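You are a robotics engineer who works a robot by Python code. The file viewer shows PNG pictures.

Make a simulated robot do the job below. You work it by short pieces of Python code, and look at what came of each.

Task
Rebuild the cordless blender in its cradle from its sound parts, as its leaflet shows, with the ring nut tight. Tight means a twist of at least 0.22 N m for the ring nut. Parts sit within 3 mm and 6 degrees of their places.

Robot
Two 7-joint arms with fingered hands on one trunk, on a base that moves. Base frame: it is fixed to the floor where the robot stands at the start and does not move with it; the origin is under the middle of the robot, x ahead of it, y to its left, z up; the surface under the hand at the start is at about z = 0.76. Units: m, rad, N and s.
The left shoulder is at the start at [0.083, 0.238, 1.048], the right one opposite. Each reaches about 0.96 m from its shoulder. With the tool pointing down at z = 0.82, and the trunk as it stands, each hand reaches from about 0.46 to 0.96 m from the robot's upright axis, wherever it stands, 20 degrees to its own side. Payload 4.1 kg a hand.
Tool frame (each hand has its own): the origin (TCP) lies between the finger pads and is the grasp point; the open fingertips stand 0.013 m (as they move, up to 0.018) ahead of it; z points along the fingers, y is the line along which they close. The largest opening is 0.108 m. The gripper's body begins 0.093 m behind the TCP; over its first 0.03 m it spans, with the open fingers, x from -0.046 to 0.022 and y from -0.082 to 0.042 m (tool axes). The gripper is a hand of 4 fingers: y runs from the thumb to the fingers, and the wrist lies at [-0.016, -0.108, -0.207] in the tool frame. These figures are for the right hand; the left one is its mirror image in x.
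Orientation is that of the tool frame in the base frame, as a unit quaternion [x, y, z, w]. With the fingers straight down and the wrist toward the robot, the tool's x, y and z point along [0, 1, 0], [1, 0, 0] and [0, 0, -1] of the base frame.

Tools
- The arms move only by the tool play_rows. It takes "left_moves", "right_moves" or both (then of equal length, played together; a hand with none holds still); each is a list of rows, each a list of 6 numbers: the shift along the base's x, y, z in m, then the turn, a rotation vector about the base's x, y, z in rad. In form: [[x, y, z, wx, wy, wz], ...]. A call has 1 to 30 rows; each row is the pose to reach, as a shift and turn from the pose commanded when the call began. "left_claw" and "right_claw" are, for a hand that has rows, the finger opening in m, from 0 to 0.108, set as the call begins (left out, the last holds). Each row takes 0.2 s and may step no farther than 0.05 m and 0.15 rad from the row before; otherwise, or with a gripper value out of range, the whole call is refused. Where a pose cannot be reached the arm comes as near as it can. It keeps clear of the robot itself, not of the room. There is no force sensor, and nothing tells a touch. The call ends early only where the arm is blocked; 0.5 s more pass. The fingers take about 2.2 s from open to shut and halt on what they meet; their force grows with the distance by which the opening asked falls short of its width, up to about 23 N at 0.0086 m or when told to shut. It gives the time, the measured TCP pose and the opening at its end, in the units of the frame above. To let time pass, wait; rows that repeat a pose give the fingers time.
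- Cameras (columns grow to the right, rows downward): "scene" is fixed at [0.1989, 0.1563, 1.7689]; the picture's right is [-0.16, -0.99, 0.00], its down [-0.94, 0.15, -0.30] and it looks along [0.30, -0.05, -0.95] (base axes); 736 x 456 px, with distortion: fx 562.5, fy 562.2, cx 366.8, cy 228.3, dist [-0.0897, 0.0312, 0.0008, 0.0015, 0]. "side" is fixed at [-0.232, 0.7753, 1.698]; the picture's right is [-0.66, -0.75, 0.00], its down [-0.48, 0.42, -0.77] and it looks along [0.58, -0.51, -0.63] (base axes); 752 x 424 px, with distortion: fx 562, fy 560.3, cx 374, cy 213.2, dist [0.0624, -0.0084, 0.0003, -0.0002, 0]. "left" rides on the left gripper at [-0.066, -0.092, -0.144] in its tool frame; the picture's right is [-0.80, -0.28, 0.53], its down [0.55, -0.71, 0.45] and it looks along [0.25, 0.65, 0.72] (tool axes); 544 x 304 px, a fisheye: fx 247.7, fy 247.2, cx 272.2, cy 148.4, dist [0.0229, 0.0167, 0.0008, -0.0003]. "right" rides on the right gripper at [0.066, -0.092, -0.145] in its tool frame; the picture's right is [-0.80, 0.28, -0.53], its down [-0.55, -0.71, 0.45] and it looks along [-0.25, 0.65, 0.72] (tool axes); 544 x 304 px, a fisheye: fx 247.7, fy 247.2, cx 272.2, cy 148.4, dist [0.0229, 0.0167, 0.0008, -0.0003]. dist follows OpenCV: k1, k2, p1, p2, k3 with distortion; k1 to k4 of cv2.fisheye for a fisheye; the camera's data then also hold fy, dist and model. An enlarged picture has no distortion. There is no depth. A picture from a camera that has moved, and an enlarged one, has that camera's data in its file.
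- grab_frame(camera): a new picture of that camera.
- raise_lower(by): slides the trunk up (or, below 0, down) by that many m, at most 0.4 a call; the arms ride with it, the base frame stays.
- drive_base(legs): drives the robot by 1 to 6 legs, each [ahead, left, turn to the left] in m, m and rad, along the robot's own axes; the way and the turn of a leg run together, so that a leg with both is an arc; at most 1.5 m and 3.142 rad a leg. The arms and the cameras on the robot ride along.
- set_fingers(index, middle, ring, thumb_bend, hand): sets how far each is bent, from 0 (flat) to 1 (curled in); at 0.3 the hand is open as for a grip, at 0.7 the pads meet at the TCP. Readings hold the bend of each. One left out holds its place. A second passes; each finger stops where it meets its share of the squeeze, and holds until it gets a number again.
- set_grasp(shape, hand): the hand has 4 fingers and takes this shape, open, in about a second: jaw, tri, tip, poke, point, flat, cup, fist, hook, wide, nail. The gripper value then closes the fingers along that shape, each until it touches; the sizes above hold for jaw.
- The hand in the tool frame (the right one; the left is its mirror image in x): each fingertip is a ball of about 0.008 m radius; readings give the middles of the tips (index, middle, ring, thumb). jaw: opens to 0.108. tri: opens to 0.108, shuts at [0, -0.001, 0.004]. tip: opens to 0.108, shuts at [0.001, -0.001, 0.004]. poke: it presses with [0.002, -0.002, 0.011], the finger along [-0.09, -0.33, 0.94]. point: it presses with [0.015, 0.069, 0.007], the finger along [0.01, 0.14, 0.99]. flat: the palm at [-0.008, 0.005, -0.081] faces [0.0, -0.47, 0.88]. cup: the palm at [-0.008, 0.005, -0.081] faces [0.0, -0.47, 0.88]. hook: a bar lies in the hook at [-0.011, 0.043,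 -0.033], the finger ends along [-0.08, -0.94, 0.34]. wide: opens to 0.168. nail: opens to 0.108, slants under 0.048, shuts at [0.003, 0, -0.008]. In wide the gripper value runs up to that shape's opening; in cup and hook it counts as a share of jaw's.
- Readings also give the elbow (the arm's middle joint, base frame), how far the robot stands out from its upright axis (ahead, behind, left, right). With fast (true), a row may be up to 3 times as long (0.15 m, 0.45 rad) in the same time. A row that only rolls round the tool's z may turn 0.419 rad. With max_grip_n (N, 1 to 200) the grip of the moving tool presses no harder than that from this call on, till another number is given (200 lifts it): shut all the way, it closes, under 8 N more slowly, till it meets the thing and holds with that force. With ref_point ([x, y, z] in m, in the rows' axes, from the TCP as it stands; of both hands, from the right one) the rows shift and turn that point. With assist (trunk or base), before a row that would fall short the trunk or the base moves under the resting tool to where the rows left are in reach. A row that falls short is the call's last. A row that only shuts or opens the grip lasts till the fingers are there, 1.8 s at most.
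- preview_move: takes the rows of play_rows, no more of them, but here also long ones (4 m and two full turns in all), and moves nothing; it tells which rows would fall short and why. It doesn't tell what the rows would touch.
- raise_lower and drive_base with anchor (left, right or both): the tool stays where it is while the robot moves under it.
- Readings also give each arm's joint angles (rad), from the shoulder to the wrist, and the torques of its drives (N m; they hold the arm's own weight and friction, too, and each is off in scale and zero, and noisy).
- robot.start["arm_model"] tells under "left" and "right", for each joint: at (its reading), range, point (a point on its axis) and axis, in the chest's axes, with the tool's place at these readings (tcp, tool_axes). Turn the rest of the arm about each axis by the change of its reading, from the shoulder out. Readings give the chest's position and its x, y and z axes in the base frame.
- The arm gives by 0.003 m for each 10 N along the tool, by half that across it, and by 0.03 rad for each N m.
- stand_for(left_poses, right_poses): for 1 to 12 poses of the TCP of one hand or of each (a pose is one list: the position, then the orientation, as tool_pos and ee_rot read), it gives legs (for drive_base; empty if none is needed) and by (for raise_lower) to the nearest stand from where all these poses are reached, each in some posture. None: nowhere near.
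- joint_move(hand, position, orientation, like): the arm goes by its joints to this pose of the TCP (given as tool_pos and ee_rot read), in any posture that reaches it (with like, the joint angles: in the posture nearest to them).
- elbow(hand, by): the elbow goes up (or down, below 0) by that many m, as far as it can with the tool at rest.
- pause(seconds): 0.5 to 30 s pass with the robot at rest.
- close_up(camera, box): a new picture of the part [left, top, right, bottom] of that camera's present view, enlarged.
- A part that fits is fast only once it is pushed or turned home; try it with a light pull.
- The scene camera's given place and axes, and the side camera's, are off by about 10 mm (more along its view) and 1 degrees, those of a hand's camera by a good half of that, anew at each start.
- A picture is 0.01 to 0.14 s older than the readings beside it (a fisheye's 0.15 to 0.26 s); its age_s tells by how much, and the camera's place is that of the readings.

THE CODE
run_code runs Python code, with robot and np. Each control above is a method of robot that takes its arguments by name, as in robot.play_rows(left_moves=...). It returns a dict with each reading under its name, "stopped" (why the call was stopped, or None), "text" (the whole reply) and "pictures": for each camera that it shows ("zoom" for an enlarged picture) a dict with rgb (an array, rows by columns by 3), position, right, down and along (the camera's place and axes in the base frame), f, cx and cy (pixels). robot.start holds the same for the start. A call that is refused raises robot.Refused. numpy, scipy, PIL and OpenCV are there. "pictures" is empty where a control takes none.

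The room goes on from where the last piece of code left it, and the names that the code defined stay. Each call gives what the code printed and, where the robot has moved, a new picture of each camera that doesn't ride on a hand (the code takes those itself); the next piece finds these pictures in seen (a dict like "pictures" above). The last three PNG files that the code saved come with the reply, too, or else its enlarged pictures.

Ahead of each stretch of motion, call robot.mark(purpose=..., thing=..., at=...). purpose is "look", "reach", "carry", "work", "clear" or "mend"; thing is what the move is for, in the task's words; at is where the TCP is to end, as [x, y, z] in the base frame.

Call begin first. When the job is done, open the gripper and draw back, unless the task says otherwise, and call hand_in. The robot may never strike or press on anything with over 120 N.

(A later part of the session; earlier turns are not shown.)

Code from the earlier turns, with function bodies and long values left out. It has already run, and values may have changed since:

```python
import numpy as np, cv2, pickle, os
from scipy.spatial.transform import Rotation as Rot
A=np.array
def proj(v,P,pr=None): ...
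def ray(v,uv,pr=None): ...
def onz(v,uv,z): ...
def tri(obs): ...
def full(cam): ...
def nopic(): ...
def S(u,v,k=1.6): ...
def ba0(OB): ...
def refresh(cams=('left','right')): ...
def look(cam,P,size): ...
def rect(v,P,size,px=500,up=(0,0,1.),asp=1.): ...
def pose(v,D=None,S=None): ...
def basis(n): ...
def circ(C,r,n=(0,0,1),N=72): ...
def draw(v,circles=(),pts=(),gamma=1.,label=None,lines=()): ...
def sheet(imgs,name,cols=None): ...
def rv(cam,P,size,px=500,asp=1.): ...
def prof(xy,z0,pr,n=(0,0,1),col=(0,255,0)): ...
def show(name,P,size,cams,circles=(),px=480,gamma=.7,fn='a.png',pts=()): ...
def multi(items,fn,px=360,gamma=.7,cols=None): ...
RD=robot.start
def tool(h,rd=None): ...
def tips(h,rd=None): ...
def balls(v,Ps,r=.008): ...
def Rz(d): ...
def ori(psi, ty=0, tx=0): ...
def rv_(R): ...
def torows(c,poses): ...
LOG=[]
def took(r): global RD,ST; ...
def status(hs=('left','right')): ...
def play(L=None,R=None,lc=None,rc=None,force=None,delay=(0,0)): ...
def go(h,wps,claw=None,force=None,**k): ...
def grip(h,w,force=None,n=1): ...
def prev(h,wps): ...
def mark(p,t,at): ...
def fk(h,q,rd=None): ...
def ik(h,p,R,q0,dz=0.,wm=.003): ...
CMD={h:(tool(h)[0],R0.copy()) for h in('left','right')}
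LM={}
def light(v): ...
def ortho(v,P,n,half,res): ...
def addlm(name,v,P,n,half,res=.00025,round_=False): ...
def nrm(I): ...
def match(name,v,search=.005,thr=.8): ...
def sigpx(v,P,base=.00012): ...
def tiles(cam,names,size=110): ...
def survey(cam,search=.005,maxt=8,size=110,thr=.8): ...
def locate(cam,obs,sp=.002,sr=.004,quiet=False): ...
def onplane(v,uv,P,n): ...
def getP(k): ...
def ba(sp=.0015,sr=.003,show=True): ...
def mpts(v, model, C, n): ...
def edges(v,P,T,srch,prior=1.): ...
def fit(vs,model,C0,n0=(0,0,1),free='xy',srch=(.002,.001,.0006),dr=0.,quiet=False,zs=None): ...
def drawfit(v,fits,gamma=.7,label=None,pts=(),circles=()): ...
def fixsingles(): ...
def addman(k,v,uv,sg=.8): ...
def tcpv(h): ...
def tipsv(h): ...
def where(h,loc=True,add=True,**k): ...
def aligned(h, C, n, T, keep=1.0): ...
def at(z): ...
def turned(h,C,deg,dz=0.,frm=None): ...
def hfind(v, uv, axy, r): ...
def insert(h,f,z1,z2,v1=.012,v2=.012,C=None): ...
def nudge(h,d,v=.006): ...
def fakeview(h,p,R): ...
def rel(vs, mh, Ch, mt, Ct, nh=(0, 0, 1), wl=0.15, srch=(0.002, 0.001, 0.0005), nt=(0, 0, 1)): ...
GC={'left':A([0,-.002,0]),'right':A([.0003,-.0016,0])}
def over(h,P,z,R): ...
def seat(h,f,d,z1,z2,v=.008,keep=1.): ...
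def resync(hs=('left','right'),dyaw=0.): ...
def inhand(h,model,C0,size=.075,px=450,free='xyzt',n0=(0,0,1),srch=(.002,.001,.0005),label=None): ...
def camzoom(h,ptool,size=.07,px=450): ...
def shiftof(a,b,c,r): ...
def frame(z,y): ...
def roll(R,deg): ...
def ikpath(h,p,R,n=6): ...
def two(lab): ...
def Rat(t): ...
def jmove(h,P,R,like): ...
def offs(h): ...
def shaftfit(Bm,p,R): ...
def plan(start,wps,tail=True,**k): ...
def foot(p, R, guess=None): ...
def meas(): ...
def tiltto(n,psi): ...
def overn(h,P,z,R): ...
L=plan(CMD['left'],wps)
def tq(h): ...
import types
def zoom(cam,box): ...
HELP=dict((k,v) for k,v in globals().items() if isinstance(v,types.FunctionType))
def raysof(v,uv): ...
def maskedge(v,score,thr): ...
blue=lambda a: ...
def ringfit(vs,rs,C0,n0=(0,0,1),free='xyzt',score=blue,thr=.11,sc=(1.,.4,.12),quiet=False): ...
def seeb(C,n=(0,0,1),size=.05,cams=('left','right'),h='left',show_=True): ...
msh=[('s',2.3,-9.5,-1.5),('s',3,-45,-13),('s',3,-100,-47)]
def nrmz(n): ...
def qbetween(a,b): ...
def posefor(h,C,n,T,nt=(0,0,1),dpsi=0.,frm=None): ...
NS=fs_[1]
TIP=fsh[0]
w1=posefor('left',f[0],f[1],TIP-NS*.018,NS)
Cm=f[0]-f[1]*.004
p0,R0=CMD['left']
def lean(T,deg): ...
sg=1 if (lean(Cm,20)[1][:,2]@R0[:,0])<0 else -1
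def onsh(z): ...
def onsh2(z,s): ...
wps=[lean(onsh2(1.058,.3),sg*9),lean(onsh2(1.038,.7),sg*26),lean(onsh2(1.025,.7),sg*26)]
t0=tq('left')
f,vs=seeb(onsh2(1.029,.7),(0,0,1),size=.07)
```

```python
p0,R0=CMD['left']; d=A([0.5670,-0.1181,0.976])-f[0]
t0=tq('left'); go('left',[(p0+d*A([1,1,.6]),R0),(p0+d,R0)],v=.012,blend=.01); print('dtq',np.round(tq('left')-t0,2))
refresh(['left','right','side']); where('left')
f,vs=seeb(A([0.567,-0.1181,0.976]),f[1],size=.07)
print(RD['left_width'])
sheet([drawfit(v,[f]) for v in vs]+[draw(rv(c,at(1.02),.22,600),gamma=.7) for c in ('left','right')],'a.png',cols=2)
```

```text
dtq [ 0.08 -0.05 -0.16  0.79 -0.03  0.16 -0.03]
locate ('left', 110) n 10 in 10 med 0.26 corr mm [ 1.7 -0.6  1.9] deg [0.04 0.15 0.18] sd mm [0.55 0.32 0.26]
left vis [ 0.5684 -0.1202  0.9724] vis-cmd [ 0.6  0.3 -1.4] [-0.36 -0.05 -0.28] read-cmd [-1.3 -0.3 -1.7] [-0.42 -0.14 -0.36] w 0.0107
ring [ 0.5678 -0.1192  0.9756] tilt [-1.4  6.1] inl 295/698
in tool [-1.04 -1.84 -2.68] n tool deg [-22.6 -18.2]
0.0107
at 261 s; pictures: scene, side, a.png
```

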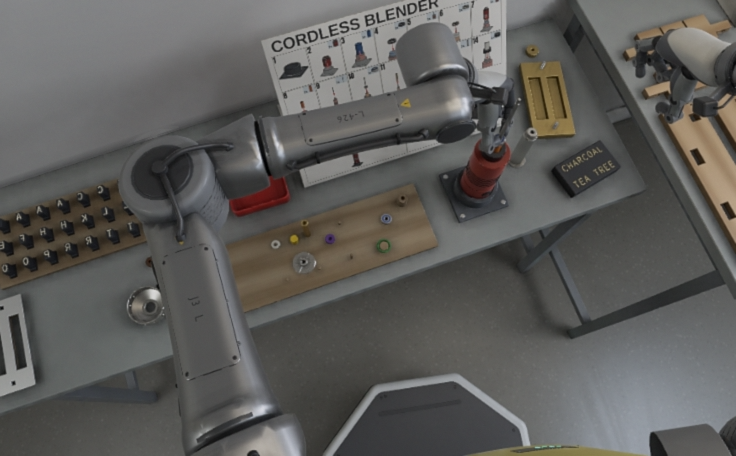

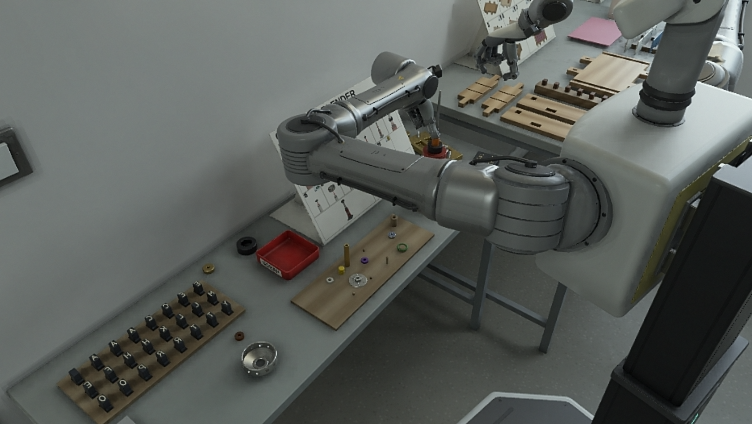

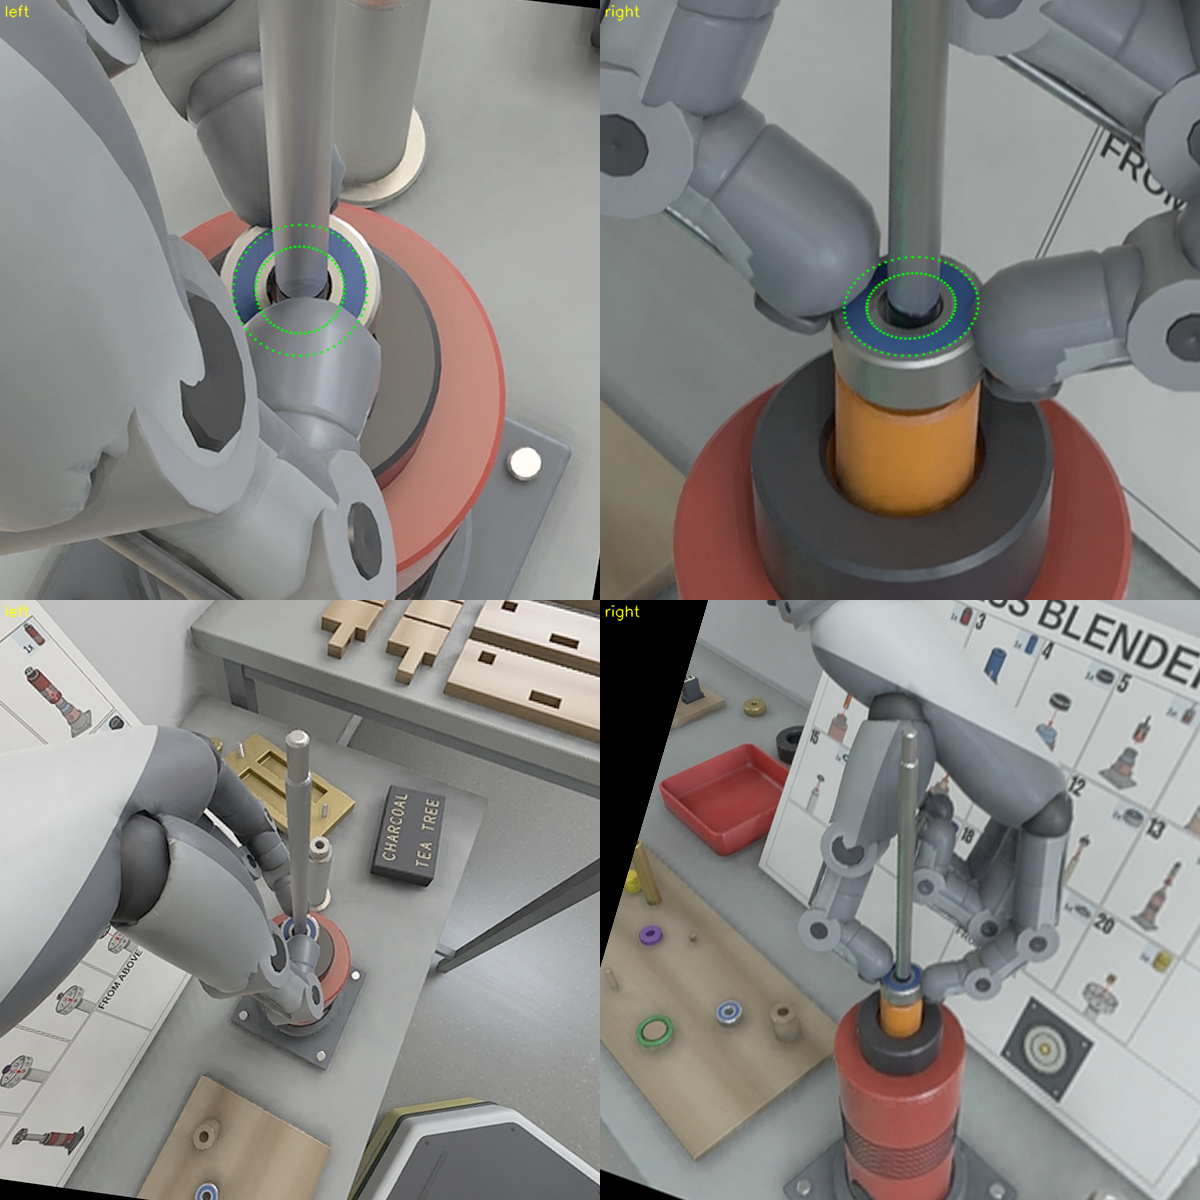

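```python
print(type(LOG[-1]), len(LOG))
seenw=set()
for e in LOG:
    d=e if isinstance(e,dict) else e[-1]
    if not isinstance(d,dict): continue
    for h in ('left','right'):
        if d.get(h+'_shape')=='tri' and d[h+'_width']<.03:
            key=(h,round(d[h+'_width']*1000))
            if key in seenw: continue
            seenw.add(key)
            R=Rot.from_quat(d[h+'_ee_rot']).as_matrix(); print(h,d['t'],d[h+'_width'],np.round((A(d[h+'_fingertips'])-d[h+'_tool_pos'])@R*1e3,1)[[0,1,3]].tolist())
refresh(['scene','side'])
SP=getP('spacer_m'); print(SP)
vs=[rv(c,[SP[0],SP[1],0.80],0.10,600) for c in ('scene','side','right')]
vs=[v for v in vs if v is not None]
sheet([draw(v,gamma=.7,pts=[SP]) for v in vs],'a.png',cols=3)
```

```text
<class 'dict'> 110
left 58.8 0.0292 [[-575.5, -44.6, 795.3], [-561.9, -31.9, 796.7], [-600.5, -4.9, 797.5]]
left 63.9 0.0276 [[-309.8, -507.4, 913.0], [-296.0, -494.1, 914.2], [-332.9, -466.8, 916.2]]
left 77.8 0.0173 [[-252.3, -535.3, 962.6], [-241.7, -521.3, 961.2], [-269.5, -509.1, 962.8]]
left 152.4 0.0297 [[-148.6, -112.9, 780.2], [-134.6, -100.1, 779.9], [-178.1, -74.9, 781.8]]
left 196.8 0.0095 [[-402.0, -283.6, 803.1], [-387.3, -273.9, 803.3], [-413.5, -262.4, 804.8]]
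left 203.6 0.0093 [[-321.9, -491.3, 996.9], [-306.3, -481.7, 997.7], [-333.0, -470.8, 997.1]]
left 207.0 0.0079 [[-266.9, -481.3, 983.0], [-251.2, -471.7, 982.8], [-277.9, -460.7, 983.6]]
left 212.6 0.0217 [[-368.3, -428.4, 884.7], [-356.1, -414.7, 885.2], [-391.6, -396.8, 887.2]]
left 215.2 0.0004 [[-382.4, -416.1, 886.0], [-370.3, -402.7, 887.4], [-382.8, -405.4, 886.8]]
[0.5213 0.2044 0.8326]
at 261 s; pictures: a.png
```

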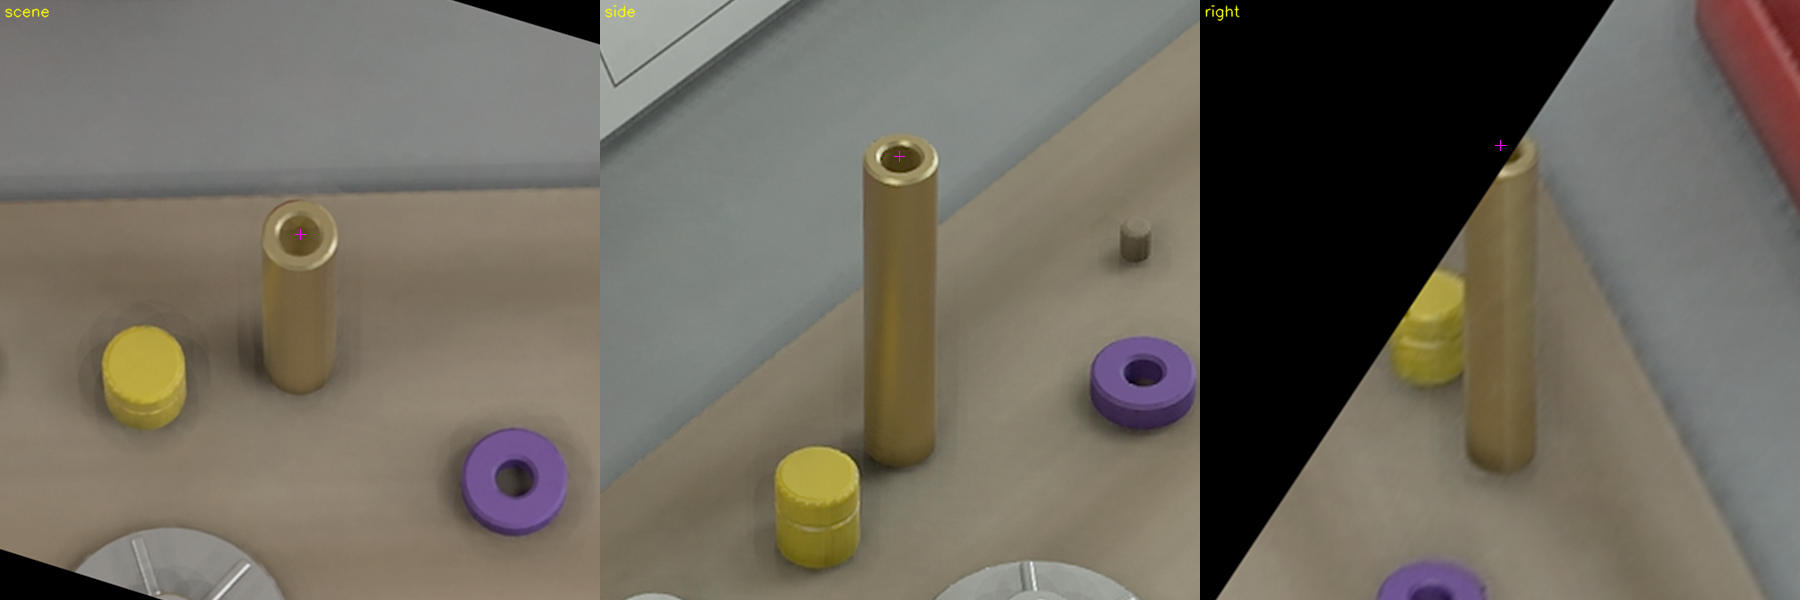

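```python
msp=[('s',6.1,-62,-34),('s',6.1,-32,-2),('c',6.1,-.6,'far'),('c',6.0,-66,'near')]
fsp=fit(vs[:2],msp,SP,free='xyz',dr=.3); print(fsp[2])
SP=fsp[0]
p0,R0=CMD['left']; dx=np.cross(R0[:,1],[0,0,1.]); dx=nrmz(dx*np.sign(dx@R0[:,0])); print(dx)
mark('clear','bearing',p0+dx*.05+[0,0,.02])
grip('left',0.032,n=3)
R40=ori(-40)
go('left',[(p0+dx*.03+[0,0,.008],R0),(p0+dx*.05+[-.02,.05,.02],ori(-40))],v=.02,w=.1,blend=.02)
refresh(['right'])
fb,vs=seeb(A([0.567,-0.1181,0.9735]),cams=('right','scene'),size=.06)
```

```text
fit [0.5212 0.2046 0.8307] tilt deg [-0. -0.] ['scene 82%', 'side 82%'] r [5.99 5.99 6.54 5.26]
[('s', np.float64(5.993787165509886), -62, -34), ('s', np.float64(5.9890038483524926), -32, -2), ('c', np.float64(6.536696227140753), -0.6, 'far'), ('c', np.float64(5.262907982990263), -66, 'near')]
[ 0.6652  0.7466 -0.    ]
ring [ 0.5665 -0.1185  0.9732] tilt [ 0.9 -1.3] inl 540/951
in tool [-0.11 -2.65 -0.16] n tool deg [-27.  -11.8]
at 266 s; pictures: scene, side, a.png
```

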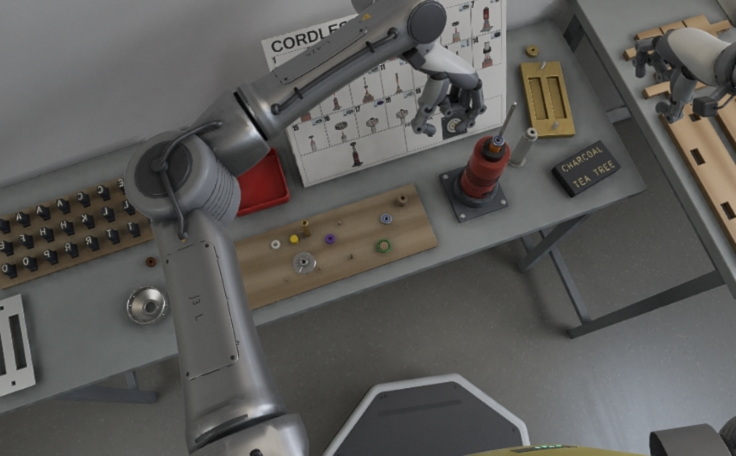

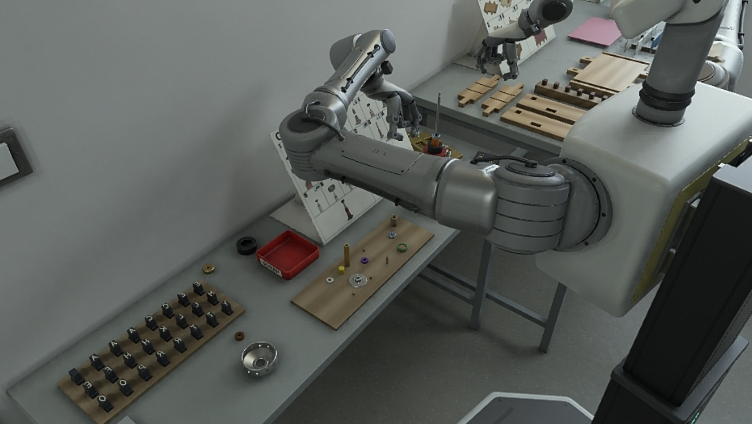

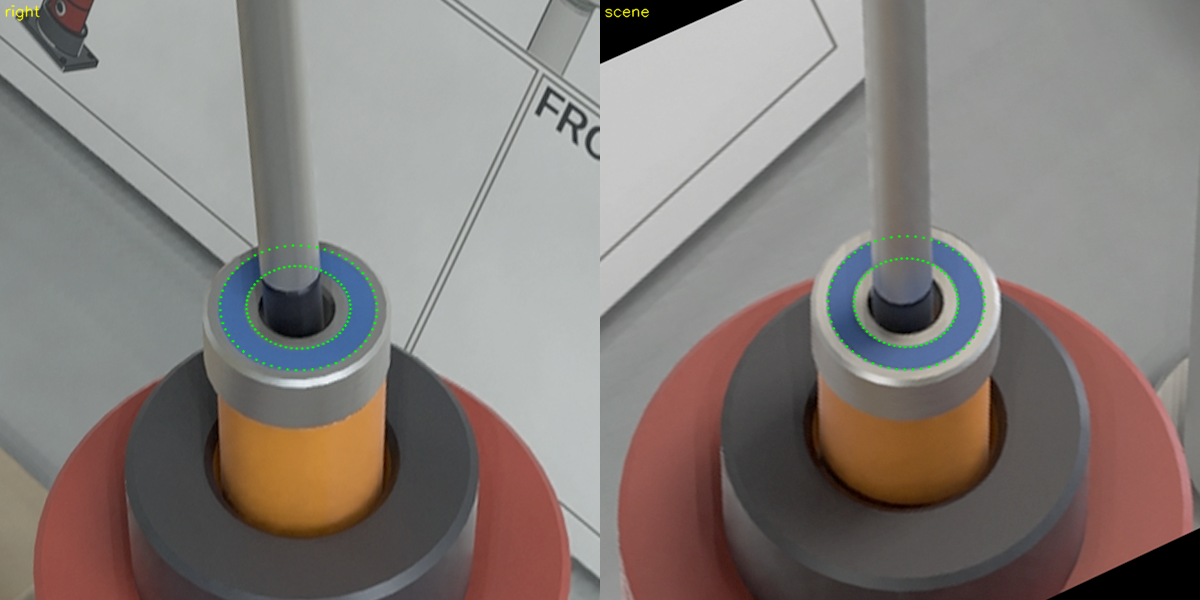

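```python
GC['left']=A([0.0005,-0.0005,0])
zg=SP[2]-0.012+0.005
mark('reach','spacer',over('left',SP,zg,R40))
took(robot.set_grasp(shape='tri',hand='left'))
wps=[(A([0.53,0.15,0.93]),R40),(over('left',SP,0.875,R40),R40),(over('left',SP,zg,R40),R40)]
prev('left',wps)
go('left',wps,claw=0.028,v=.03,blend=.03)
refresh(['left','scene','side']); p,R=where('left')
vs=[rv(c,SP-[0,0,.025],0.10,600) for c in ('left','side','scene')]
msp=[('s',6.0,-62,-34),('s',6.0,-32,-2),('c',6.0,-.6,'far'),('c',3.9,0,'all')]
f=fit(vs[:1],msp,SP,free='xy'); print('spacer top in tool',np.round((f[0]-p)@R*1e3,1)); print(np.round(A(RD['left_fingertips'])*1e3,1).tolist())
sheet([drawfit(v,[f],pts=list(tipsv('left'))) for v in vs],'a.png',cols=3)
```

```text
every row is in reach
left fingertips at the last pose, as now bent (base frame): [[0.518, 0.142, 0.811], [0.534, 0.148, 0.801], [0.572, 0.21, 0.865], [0.517, 0.263, 0.833]]
locate ('left', 114) n 12 in 12 med 0.41 corr mm [ 1.4 -1.1 -1.8] deg [0.01 0.26 0.03] sd mm [0.32 0.16 0.21]
left vis [0.5204 0.2042 0.823 ] vis-cmd [-1.   0.9 -1.5] [-0.6   0.26 -0.31] read-cmd [-2.4  1.7 -0.5] [-0.47  0.12 -0.42] w 0.0277
fit [0.5215 0.2039 0.8307] tilt deg [ 0. -0.] ['left 88%'] 
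spacer top in tool [-2.7 -1.3 -7.2]
[[-8.9, 22.4, 4.6], [9.9, 20.4, 4.4], [27.4, -8.1, -59.6], [1.4, -23.4, 3.2]]
at 270 s; pictures: scene, side, a.png
```

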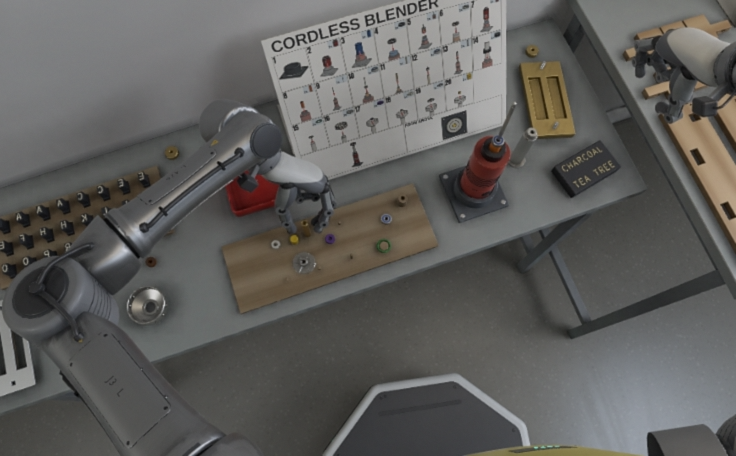

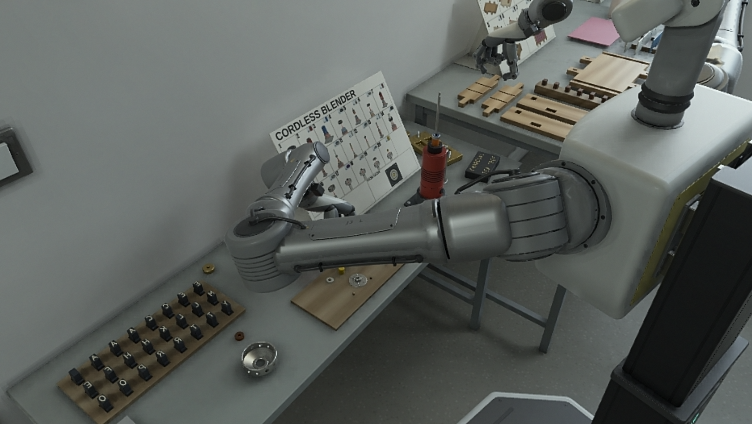

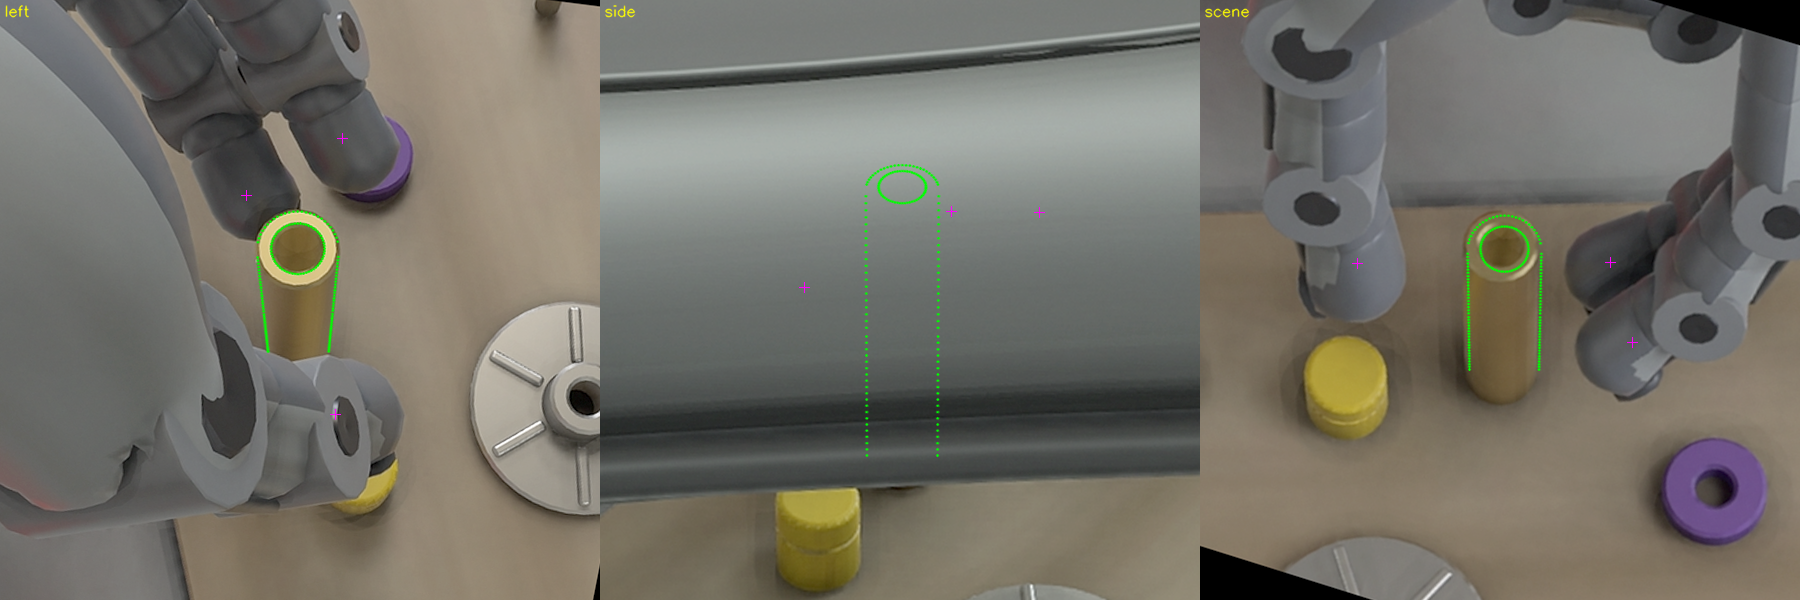

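```python
used=set()
def names(c):
    s=set(c.co_names)
    for k in c.co_consts:
        if isinstance(k,types.CodeType): s|=names(k)
    return s
for k,v in HELP.items():
    if v.__code__.co_filename=='<string>' or v.__code__.co_filename.startswith('code'):
        used|={(n,k) for n in names(v.__code__) if n in globals() and not callable(globals()[n]) and not isinstance(globals()[n],types.ModuleType)}
G={}
for n,k in used: G.setdefault(n,[]).append(k)
for n in sorted(G): print(n,G[n],type(globals()[n]).__name__)
```

```text
AM ['fk', 'ik'] dict
AXY ['at', 'foot'] ndarray
CAMS ['ba', 'ba0'] list
CIT ['fakeview', 'tcpv'] dict
CMD ['status', 'grip', 'nudge', 'fn', 'where', 'insert', 'turned', 'jmove', 'prev', 'go', 'aligned', 'ikpath', 'play', 'resync'] dict
COUP ['meas'] ndarray
DELTA ['ba0', 'ba', '_pose'] dict
FLAT ['ba'] list
FULL ['refresh', 'look', 'tiles', 'where', 'fakeview', 'tcpv'] dict
GC ['over'] dict
LM ['tiles', 'survey', 'locate', 'match', 'getP', 'ba', 'addlm', 'fixsingles'] dict
LOG ['took'] list
MD ['shaftfit'] dict
NX ['overn'] dict
OBS ['addman', 'ba', 'fixsingles', 'addlm', 'where'] list
OFF ['offs'] dict
PTS ['getP', 'fixsingles', 'ba'] dict
R0 ['ori'] ndarray
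RD ['seat', 'tipsv', 'ikpath', 'tool', 'two', 'status', 'where', 'tq', 'took', 'tips', 'v', 'fk', 'inhand'] dict
RR ['Rat'] ndarray
Rn ['Rat'] ndarray
SCORR ['_pose', 'ba', 'locate'] dict
SIG ['ba0', 'ba'] dict
ST ['full', 'took', 'zoom', 'where'] int
T ['inhand', 'plan', 'rect', '_plan', 'shaftfit', 'tipsv', 'ikpath', 'tips', 'status', 'Rat', 'ik', 'locate', 'where', 'torows', 'ray', 'tcpv', 'ba0', 'ba', 'fk'] tuple
TRK ['where'] list
mcp ['meas'] list
robot ['cu', 'zoom', 'fn', 'mark', 'jmove', 'prev', 'play', 'full'] Robot
x ['ik', 'locate', 'ba0', 'fit'] list
at 270 s; pictures: none, as the robot has not moved
```

```python
R0=A([[0.,1,0],[1,0,0],[0,0,-1]])
print(ori(0,20,0),ori(0,0,20))
def ori(psi,ty=0,tx=0):
    return Rz(psi)@A([[0.,1,0],[1,0,0],[0,0,-1]])@Rot.from_euler('y',ty,degrees=True).as_matrix()@Rot.from_euler('x',tx,degrees=True).as_matrix()
print(ori(0,20,0),ori(0,0,20))
R40=ori(-40)
pc,Rc=CMD['left']; Rl=qbetween(-Rc[:,2],[0,0,1])@Rc; print('psi',np.degrees(np.arctan2(Rl[1,1],Rl[0,1])))
Rg=ori(-70); W=(over('left',SP,zg,Rg),Rg)
prev('left',[W])
```

```text
[[ 0.      1.      0.    ]
 [ 0.9397  0.      0.342 ]
 [ 0.342   0.     -0.9397]] [[ 0.      0.9397 -0.342 ]
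 [ 1.      0.      0.    ]
 [ 0.     -0.342  -0.9397]]
[[ 0.      1.      0.    ]
 [ 0.9397  0.      0.342 ]
 [ 0.342   0.     -0.9397]] [[ 0.      0.9397 -0.342 ]
 [ 1.      0.      0.    ]
 [ 0.     -0.342  -0.9397]]
psi -78.25341802578048
every row is in reach
left fingertips at the last pose, as now bent (base frame): [[0.519, 0.18, 0.82], [0.537, 0.187, 0.82], [0.543, 0.221, 0.884], [0.514, 0.226, 0.821]]
at 270 s; pictures: scene, side
```

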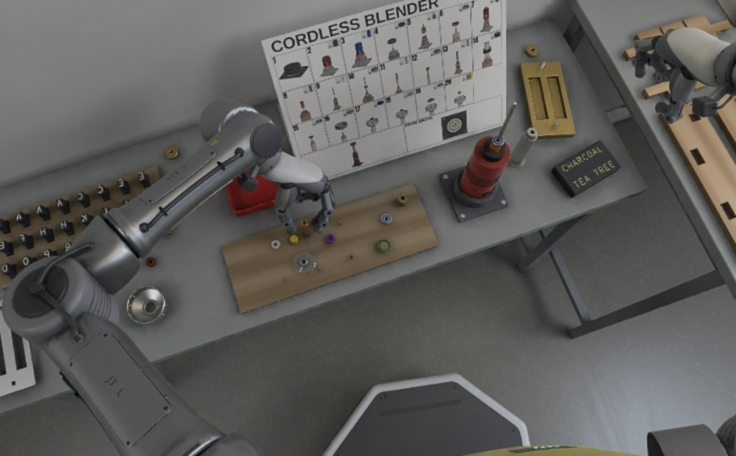

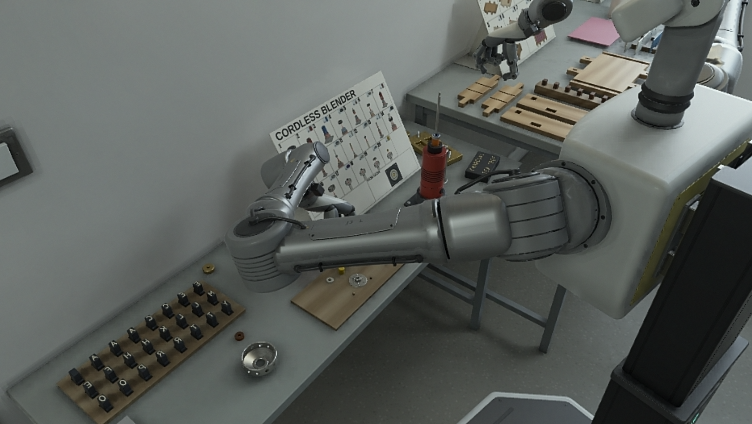

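```python
GC['left']=A([0.0005,0.0007,0])
Rg=ori(-70,0,-3); W=(over('left',SP,zg,Rg),Rg)
mark('mend','spacer',W[0])
go('left',[W],w=.09)
refresh(['left','scene','side']); p,R=where('left')
vs=[rv(c,SP-[0,0,.025],0.10,600) for c in ('left','scene')]
f=fit(vs[:1],msp,SP,free='xy'); print('grip pt in tool',np.round((f[0]-[0,0,.012]-p)@R*1e3,1)); print(np.round(A(RD['left_fingertips'])*1e3,1).tolist())
sheet([drawfit(v,[f],pts=list(tipsv('left'))) for v in vs],'a.png',cols=3)
```

```text
locate ('left', 115) n 23 in 23 med 0.33 corr mm [-0.6  0.4 -0.1] deg [ 0.03 -0.11  0.16] sd mm [0.29 0.24 0.31]
left vis [0.5196 0.2051 0.8233] vis-cmd [-1.5  0.8 -1. ] [-0.08 -0.21 -0.45] read-cmd [-1.1 -0.  -1.6] [-0.22 -0.22 -0.64] w 0.0279
fit [0.5224 0.2036 0.8307] tilt deg [-0.  0.] ['left 93%'] 
grip pt in tool [2.1 2.2 4.8]
[[-8.9, 22.4, 4.6], [9.9, 20.4, 4.4], [27.4, -8.1, -59.6], [1.4, -23.4, 3.2]]
at 273 s; pictures: scene, side, a.png
```

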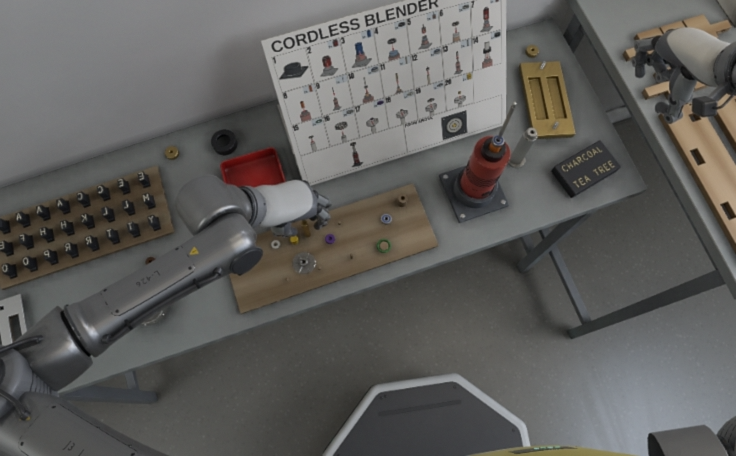

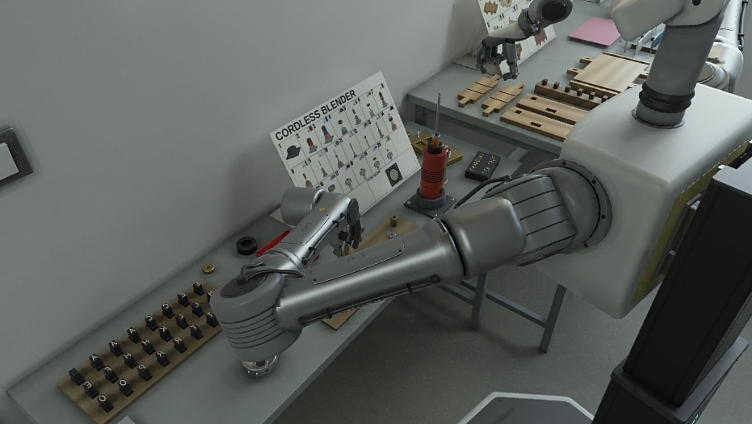

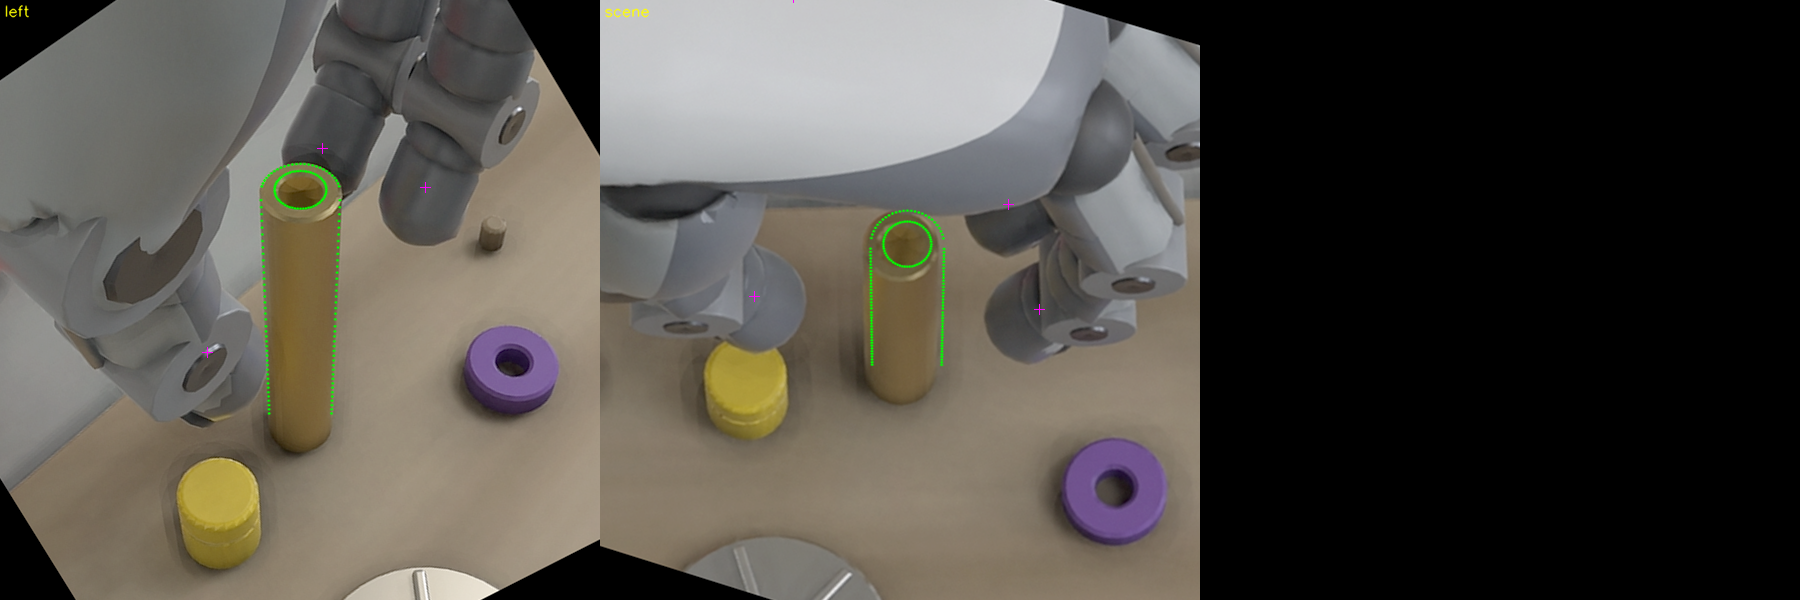

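```python
f=fit(vs,msp,SP,free='xyz'); g=(f[0]-[0,0,.012]-p)@R; print('grip pt in tool',np.round(g*1e3,1), RD['left_elbow'])
SP=f[0]
d=R@A([g[0]-.0005,g[1]-.0005,0]); d[2]=0; print(d)
```

```text
fit [0.5211 0.2046 0.8324] tilt deg [-0. -0.] ['left 97%', 'scene 64%'] 
grip pt in tool [1.2 0.9 2.9] [0.2568, 0.5602, 1.1075]
[ 0.0008 -0.0001  0.    ]
at 273 s; pictures: none, as the robot has not moved
```

```python
pc,Rc=CMD['left']
play([(pc+d,Rc)]*7,None,lc=0.0,force=5)
print(RD['left_width'],np.round(A(RD['left_fingertips'])*1e3,1).tolist())
mark('carry','spacer',at(1.035))
nudge('left',[0,0,.012],v=.006)
LM['spacer']['on']=False
refresh(['left','scene']); p,R=where('left')
vs=[rv(c,SP-[0,0,.02],0.10,600) for c in ('left','scene')]
msp=[('s',6.0,-63,-40),('s',6.0,-40,-20),('s',6.0,-6,-1),('c',6.0,-.6,'far'),('c',3.9,0,'all')]
f=fit(vs,msp,SP+[0,0,.012],free='xyzt'); print('top in tool',np.round((f[0]-p)@R*1e3,1),np.degrees(f[1]@R)[:2]); print(RD['left_width'],np.round(A(RD['left_fingertips'])*1e3,1).tolist())
sheet([drawfit(v,[f]) for v in vs],'a.png',cols=2)
```

```text
0.0027 [[-9.8, 6.5, 3.9], [9.2, 8.6, 5.2], [26.7, -5.9, -66.2], [-0.7, -10.5, 2.9]]
locate ('left', 117) n 22 in 22 med 0.46 corr mm [-0.7 -0.6 -1. ] deg [ 0.08 -0.04  0.05] sd mm [0.3  0.27 0.37]
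left vis [0.5207 0.2046 0.8348] vis-cmd [-1.2  0.3 -1.5] [-0.05 -0.19 -0.45] read-cmd [-0.8  0.6 -1.2] [-0.12 -0.09 -0.64] w 0.0019
fit [0.5217 0.2039 0.8444] tilt deg [ 1.14 -0.4 ] ['left 77%', 'scene 78%'] 
top in tool [ 0.8  1.5 -9.5] [1.1055 3.8701]
0.0019 [[-9.8, 6.5, 3.9], [10.2, 8.7, 5.0], [27.3, -4.8, -69.3], [-1.0, -9.9, 3.2]]
at 277 s; pictures: scene, side, a.png
```

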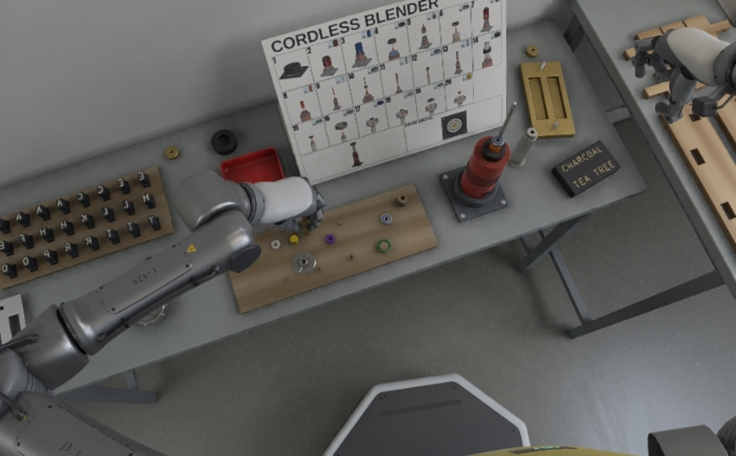

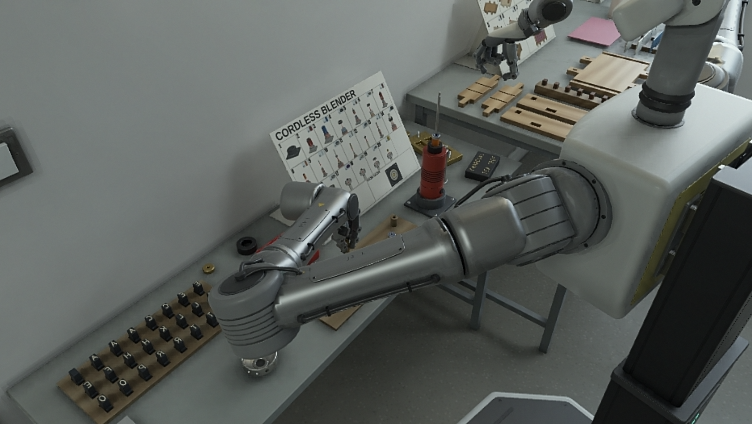

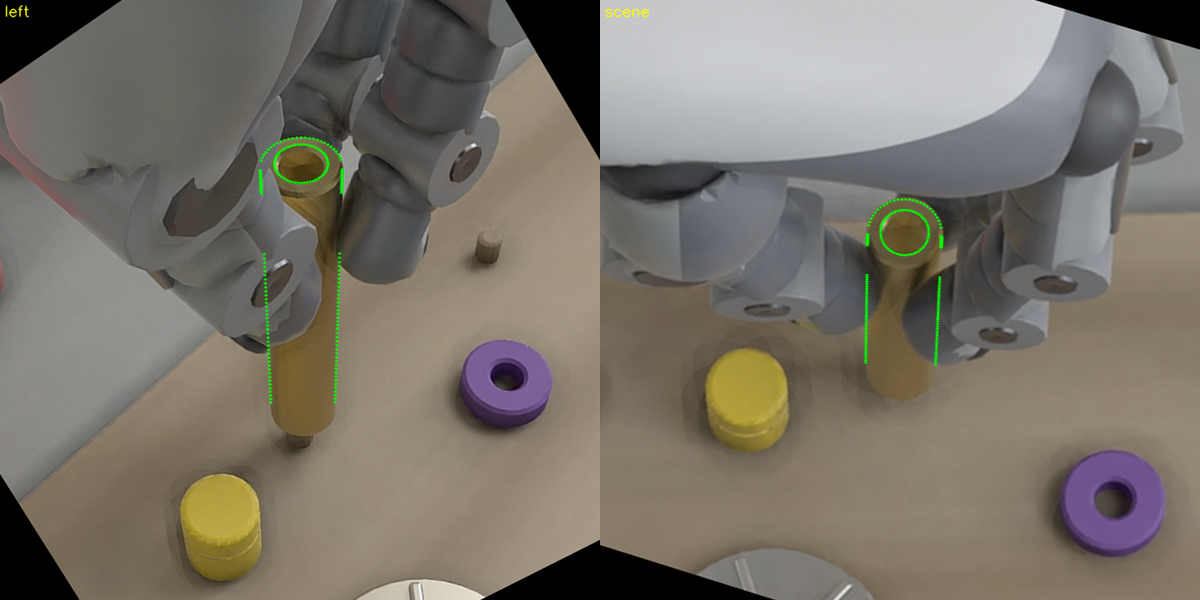

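```python
za=camzoom('left',[0,0,0.005],.07,600)
go('left',[(CMD['left'][0]+[0,0,.006],CMD['left'][1])],force=3.5,v=.0015)
zb=camzoom('left',[0,0,0.005],.07,600)
print(RD['left_width'],np.round(A(RD['left_fingertips'])*1e3,1).tolist())
sheet([draw(za),draw(zb),np.clip(128+2*(za['rgb'].astype(int)-zb['rgb']),0,255).astype(np.uint8)],'a.png',cols=3)
```

```text
0.0033 [[-9.7, 8.7, 4.2], [10.2, 8.7, 5.0], [26.6, -6.1, -66.8], [-1.5, -11.4, 2.7]]
at 279 s; pictures: scene, side, a.png
```

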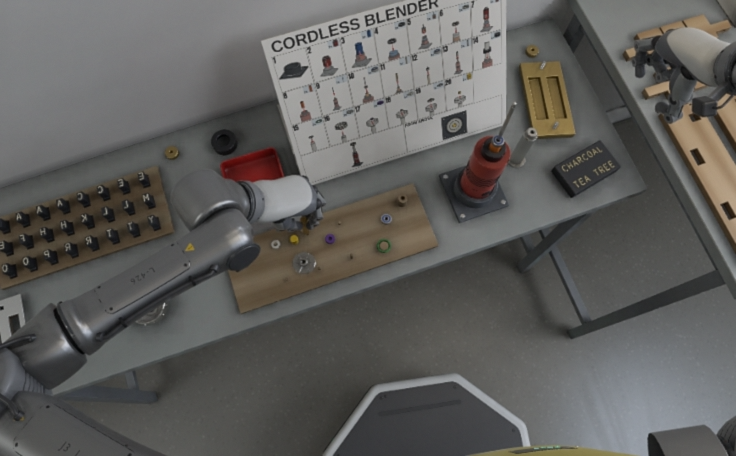

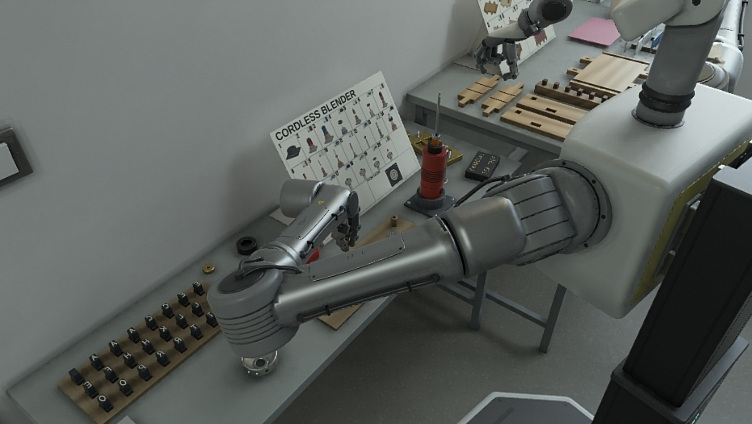

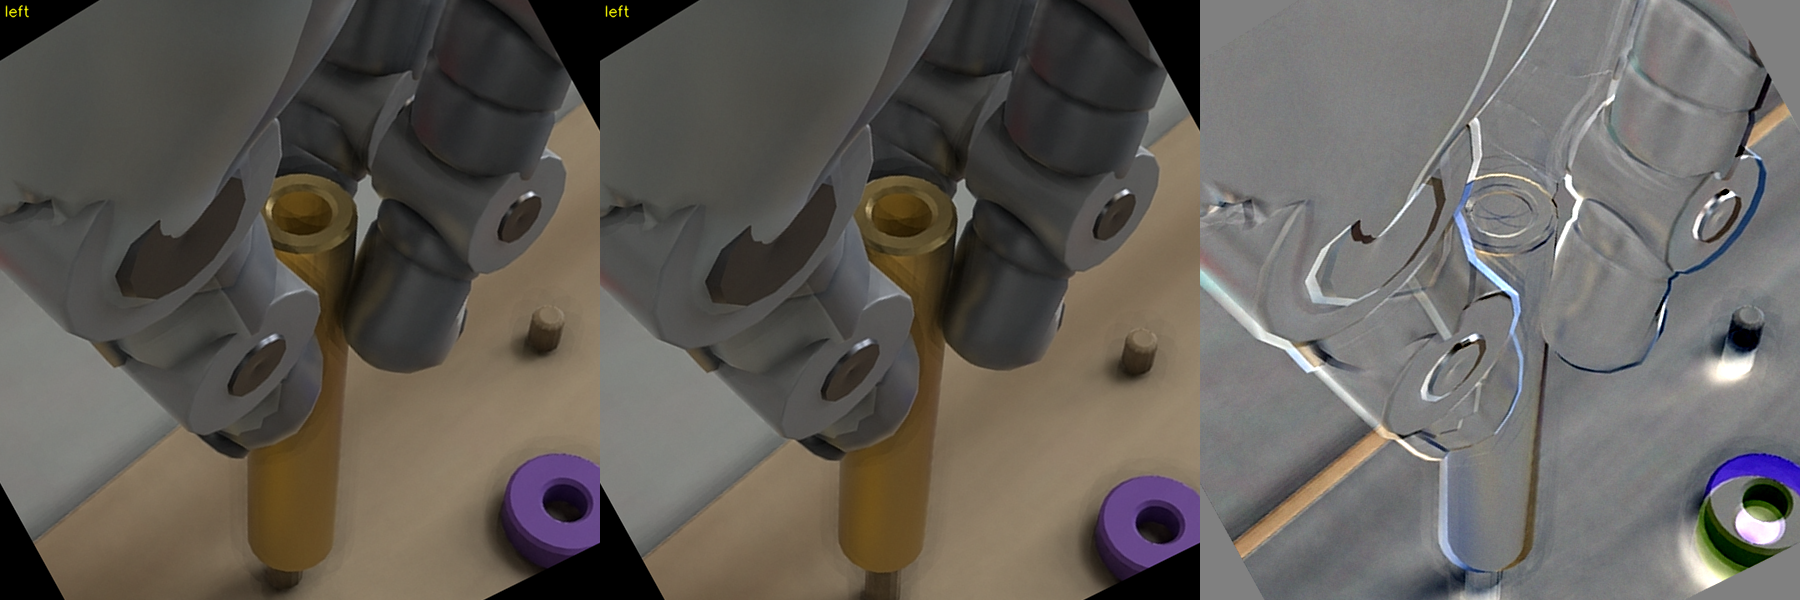

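```python
def shaftnow(guess,n,cams=('right','scene','side'),model=None,size=.13,dz=.05):
    vs=[v for v in (rv(c,A(guess)-[0,0,dz],size,900) for c in cams) if v is not None]
    g=fit(vs,model or msh,guess,n,free='xyt',srch=(.005,.002,.001,.0005)); return g,vs
refresh(['left','right','scene','side']); where('right'); p,R=where('left')
vt=[rv(c,at(1.085),0.06,450) for c in ('right','scene','side')]
sheet([draw(v,pts=[at(1.0925)]) for v in vt],'a.png',cols=3)
vs=[rv(c,SP-[0,0,.015],0.10,600) for c in ('left','scene')]
FS=fit(vs,msp,SP+[0,0,.018],free='xyzt'); print('top in tool',np.round((FS[0]-p)@R*1e3,1),np.degrees(FS[1]@R)[:2])
```

```text
locate ('right', 118) n 28 in 28 med 0.32 corr mm [ 0.1 -0.5  0.4] deg [0.06 0.03 0.01] sd mm [0.37 0.23 0.27]
right vis [ 0.5746 -0.3272  1.0594] vis-cmd [-1.3  2.7 -1. ] [-0.06  0.27 -0.63] read-cmd [-0.5  2.6 -1.4] [-0.03  0.32 -0.65] w 0.0458
locate ('left', 118) n 21 in 21 med 0.34 corr mm [-0.6 -0.3 -0.5] deg [ 0.1  -0.03  0.09] sd mm [0.31 0.26 0.37]
left vis [0.5205 0.2045 0.8409] vis-cmd [-1.4  0.3 -1.4] [-0.06 -0.18 -0.46] read-cmd [-0.6  0.9 -1.1] [-0.1  -0.2  -0.52] w 0.0033
fit [0.5214 0.2039 0.8504] tilt deg [ 0.47 -1.19] ['left 76%', 'scene 64%'] 
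top in tool [ 0.7  1.3 -9.4] [0.193  4.3944]
at 279 s; pictures: a.png
```

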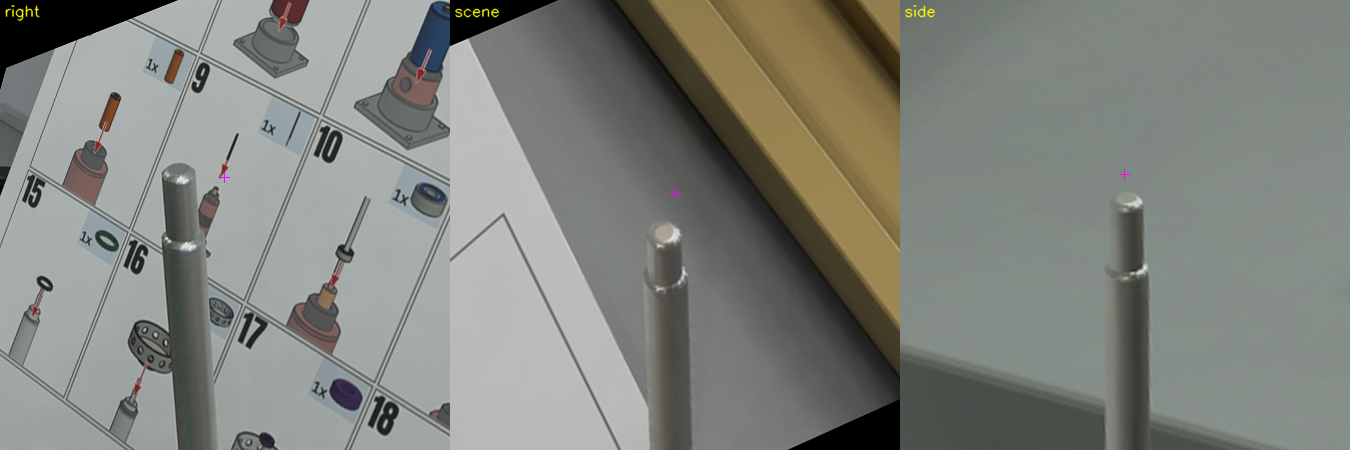

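```python
T_=tri([(vt[0],(179,172)),(vt[1],(215,232)),(vt[2],(226,198))]); print(T_)
g,_=shaftnow(T_[0],nrmz(T_[0]-A([0.5665,-0.1185,0.9732])))
TIP,NS=g[0],g[1]
HS=0.0665
Bs=FS[0]-FS[1]*HS
W=posefor('left',Bs,FS[1],TIP+NS*.010,NS,dpsi=28)
pc,Rc=CMD['left']
wps=[(pc+[0,0,.05],Rc),(pc+[0,0,.09],Rc),(A([0.535,0.04,1.14]),W[1]),(W[0]+[-.003,.03,.025],W[1]),(W[0]+[0,0,.012],W[1]),W]
prev('left',wps)
L=plan(CMD['left'],wps[:1],v=.012,tail=False,endslow=0)
L+=plan(L[-1],wps[1:],v=.035,blend=.03)
print(len(L),np.round([np.linalg.norm(L[i+1][0]-L[i][0])*1e3 for i in range(len(L)-1)],1))
```

```text
(array([ 0.5629, -0.1136,  1.0922]), [4.6176327211371225e-05, 4.24279423475407e-05, 8.541287414088998e-05])
fit [ 0.563  -0.1133  1.0922] tilt deg [-1.6   2.21] ['right 93%', 'scene 82%', 'side 82%'] 
every row is in reach
left fingertips at the last pose, as now bent (base frame): [[0.56, -0.122, 1.157], [0.574, -0.109, 1.156], [0.568, -0.08, 1.225], [0.552, -0.103, 1.156]]
<string>:24: RuntimeWarning: divide by zero encountered in divide
Traceback (most recent call last):
  File "code143", line 10, in <module>
    L=plan(CMD['left'],wps[:1],v=.012,tail=False,endslow=0)
  File "code96", line 3, in plan
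    x=_plan(start,wps,**k)
ZeroDivisionError: float division by zero
at 279 s; pictures: scene, side, 1698_zoom.png, 1699_zoom.png, 1700_zoom.png
```

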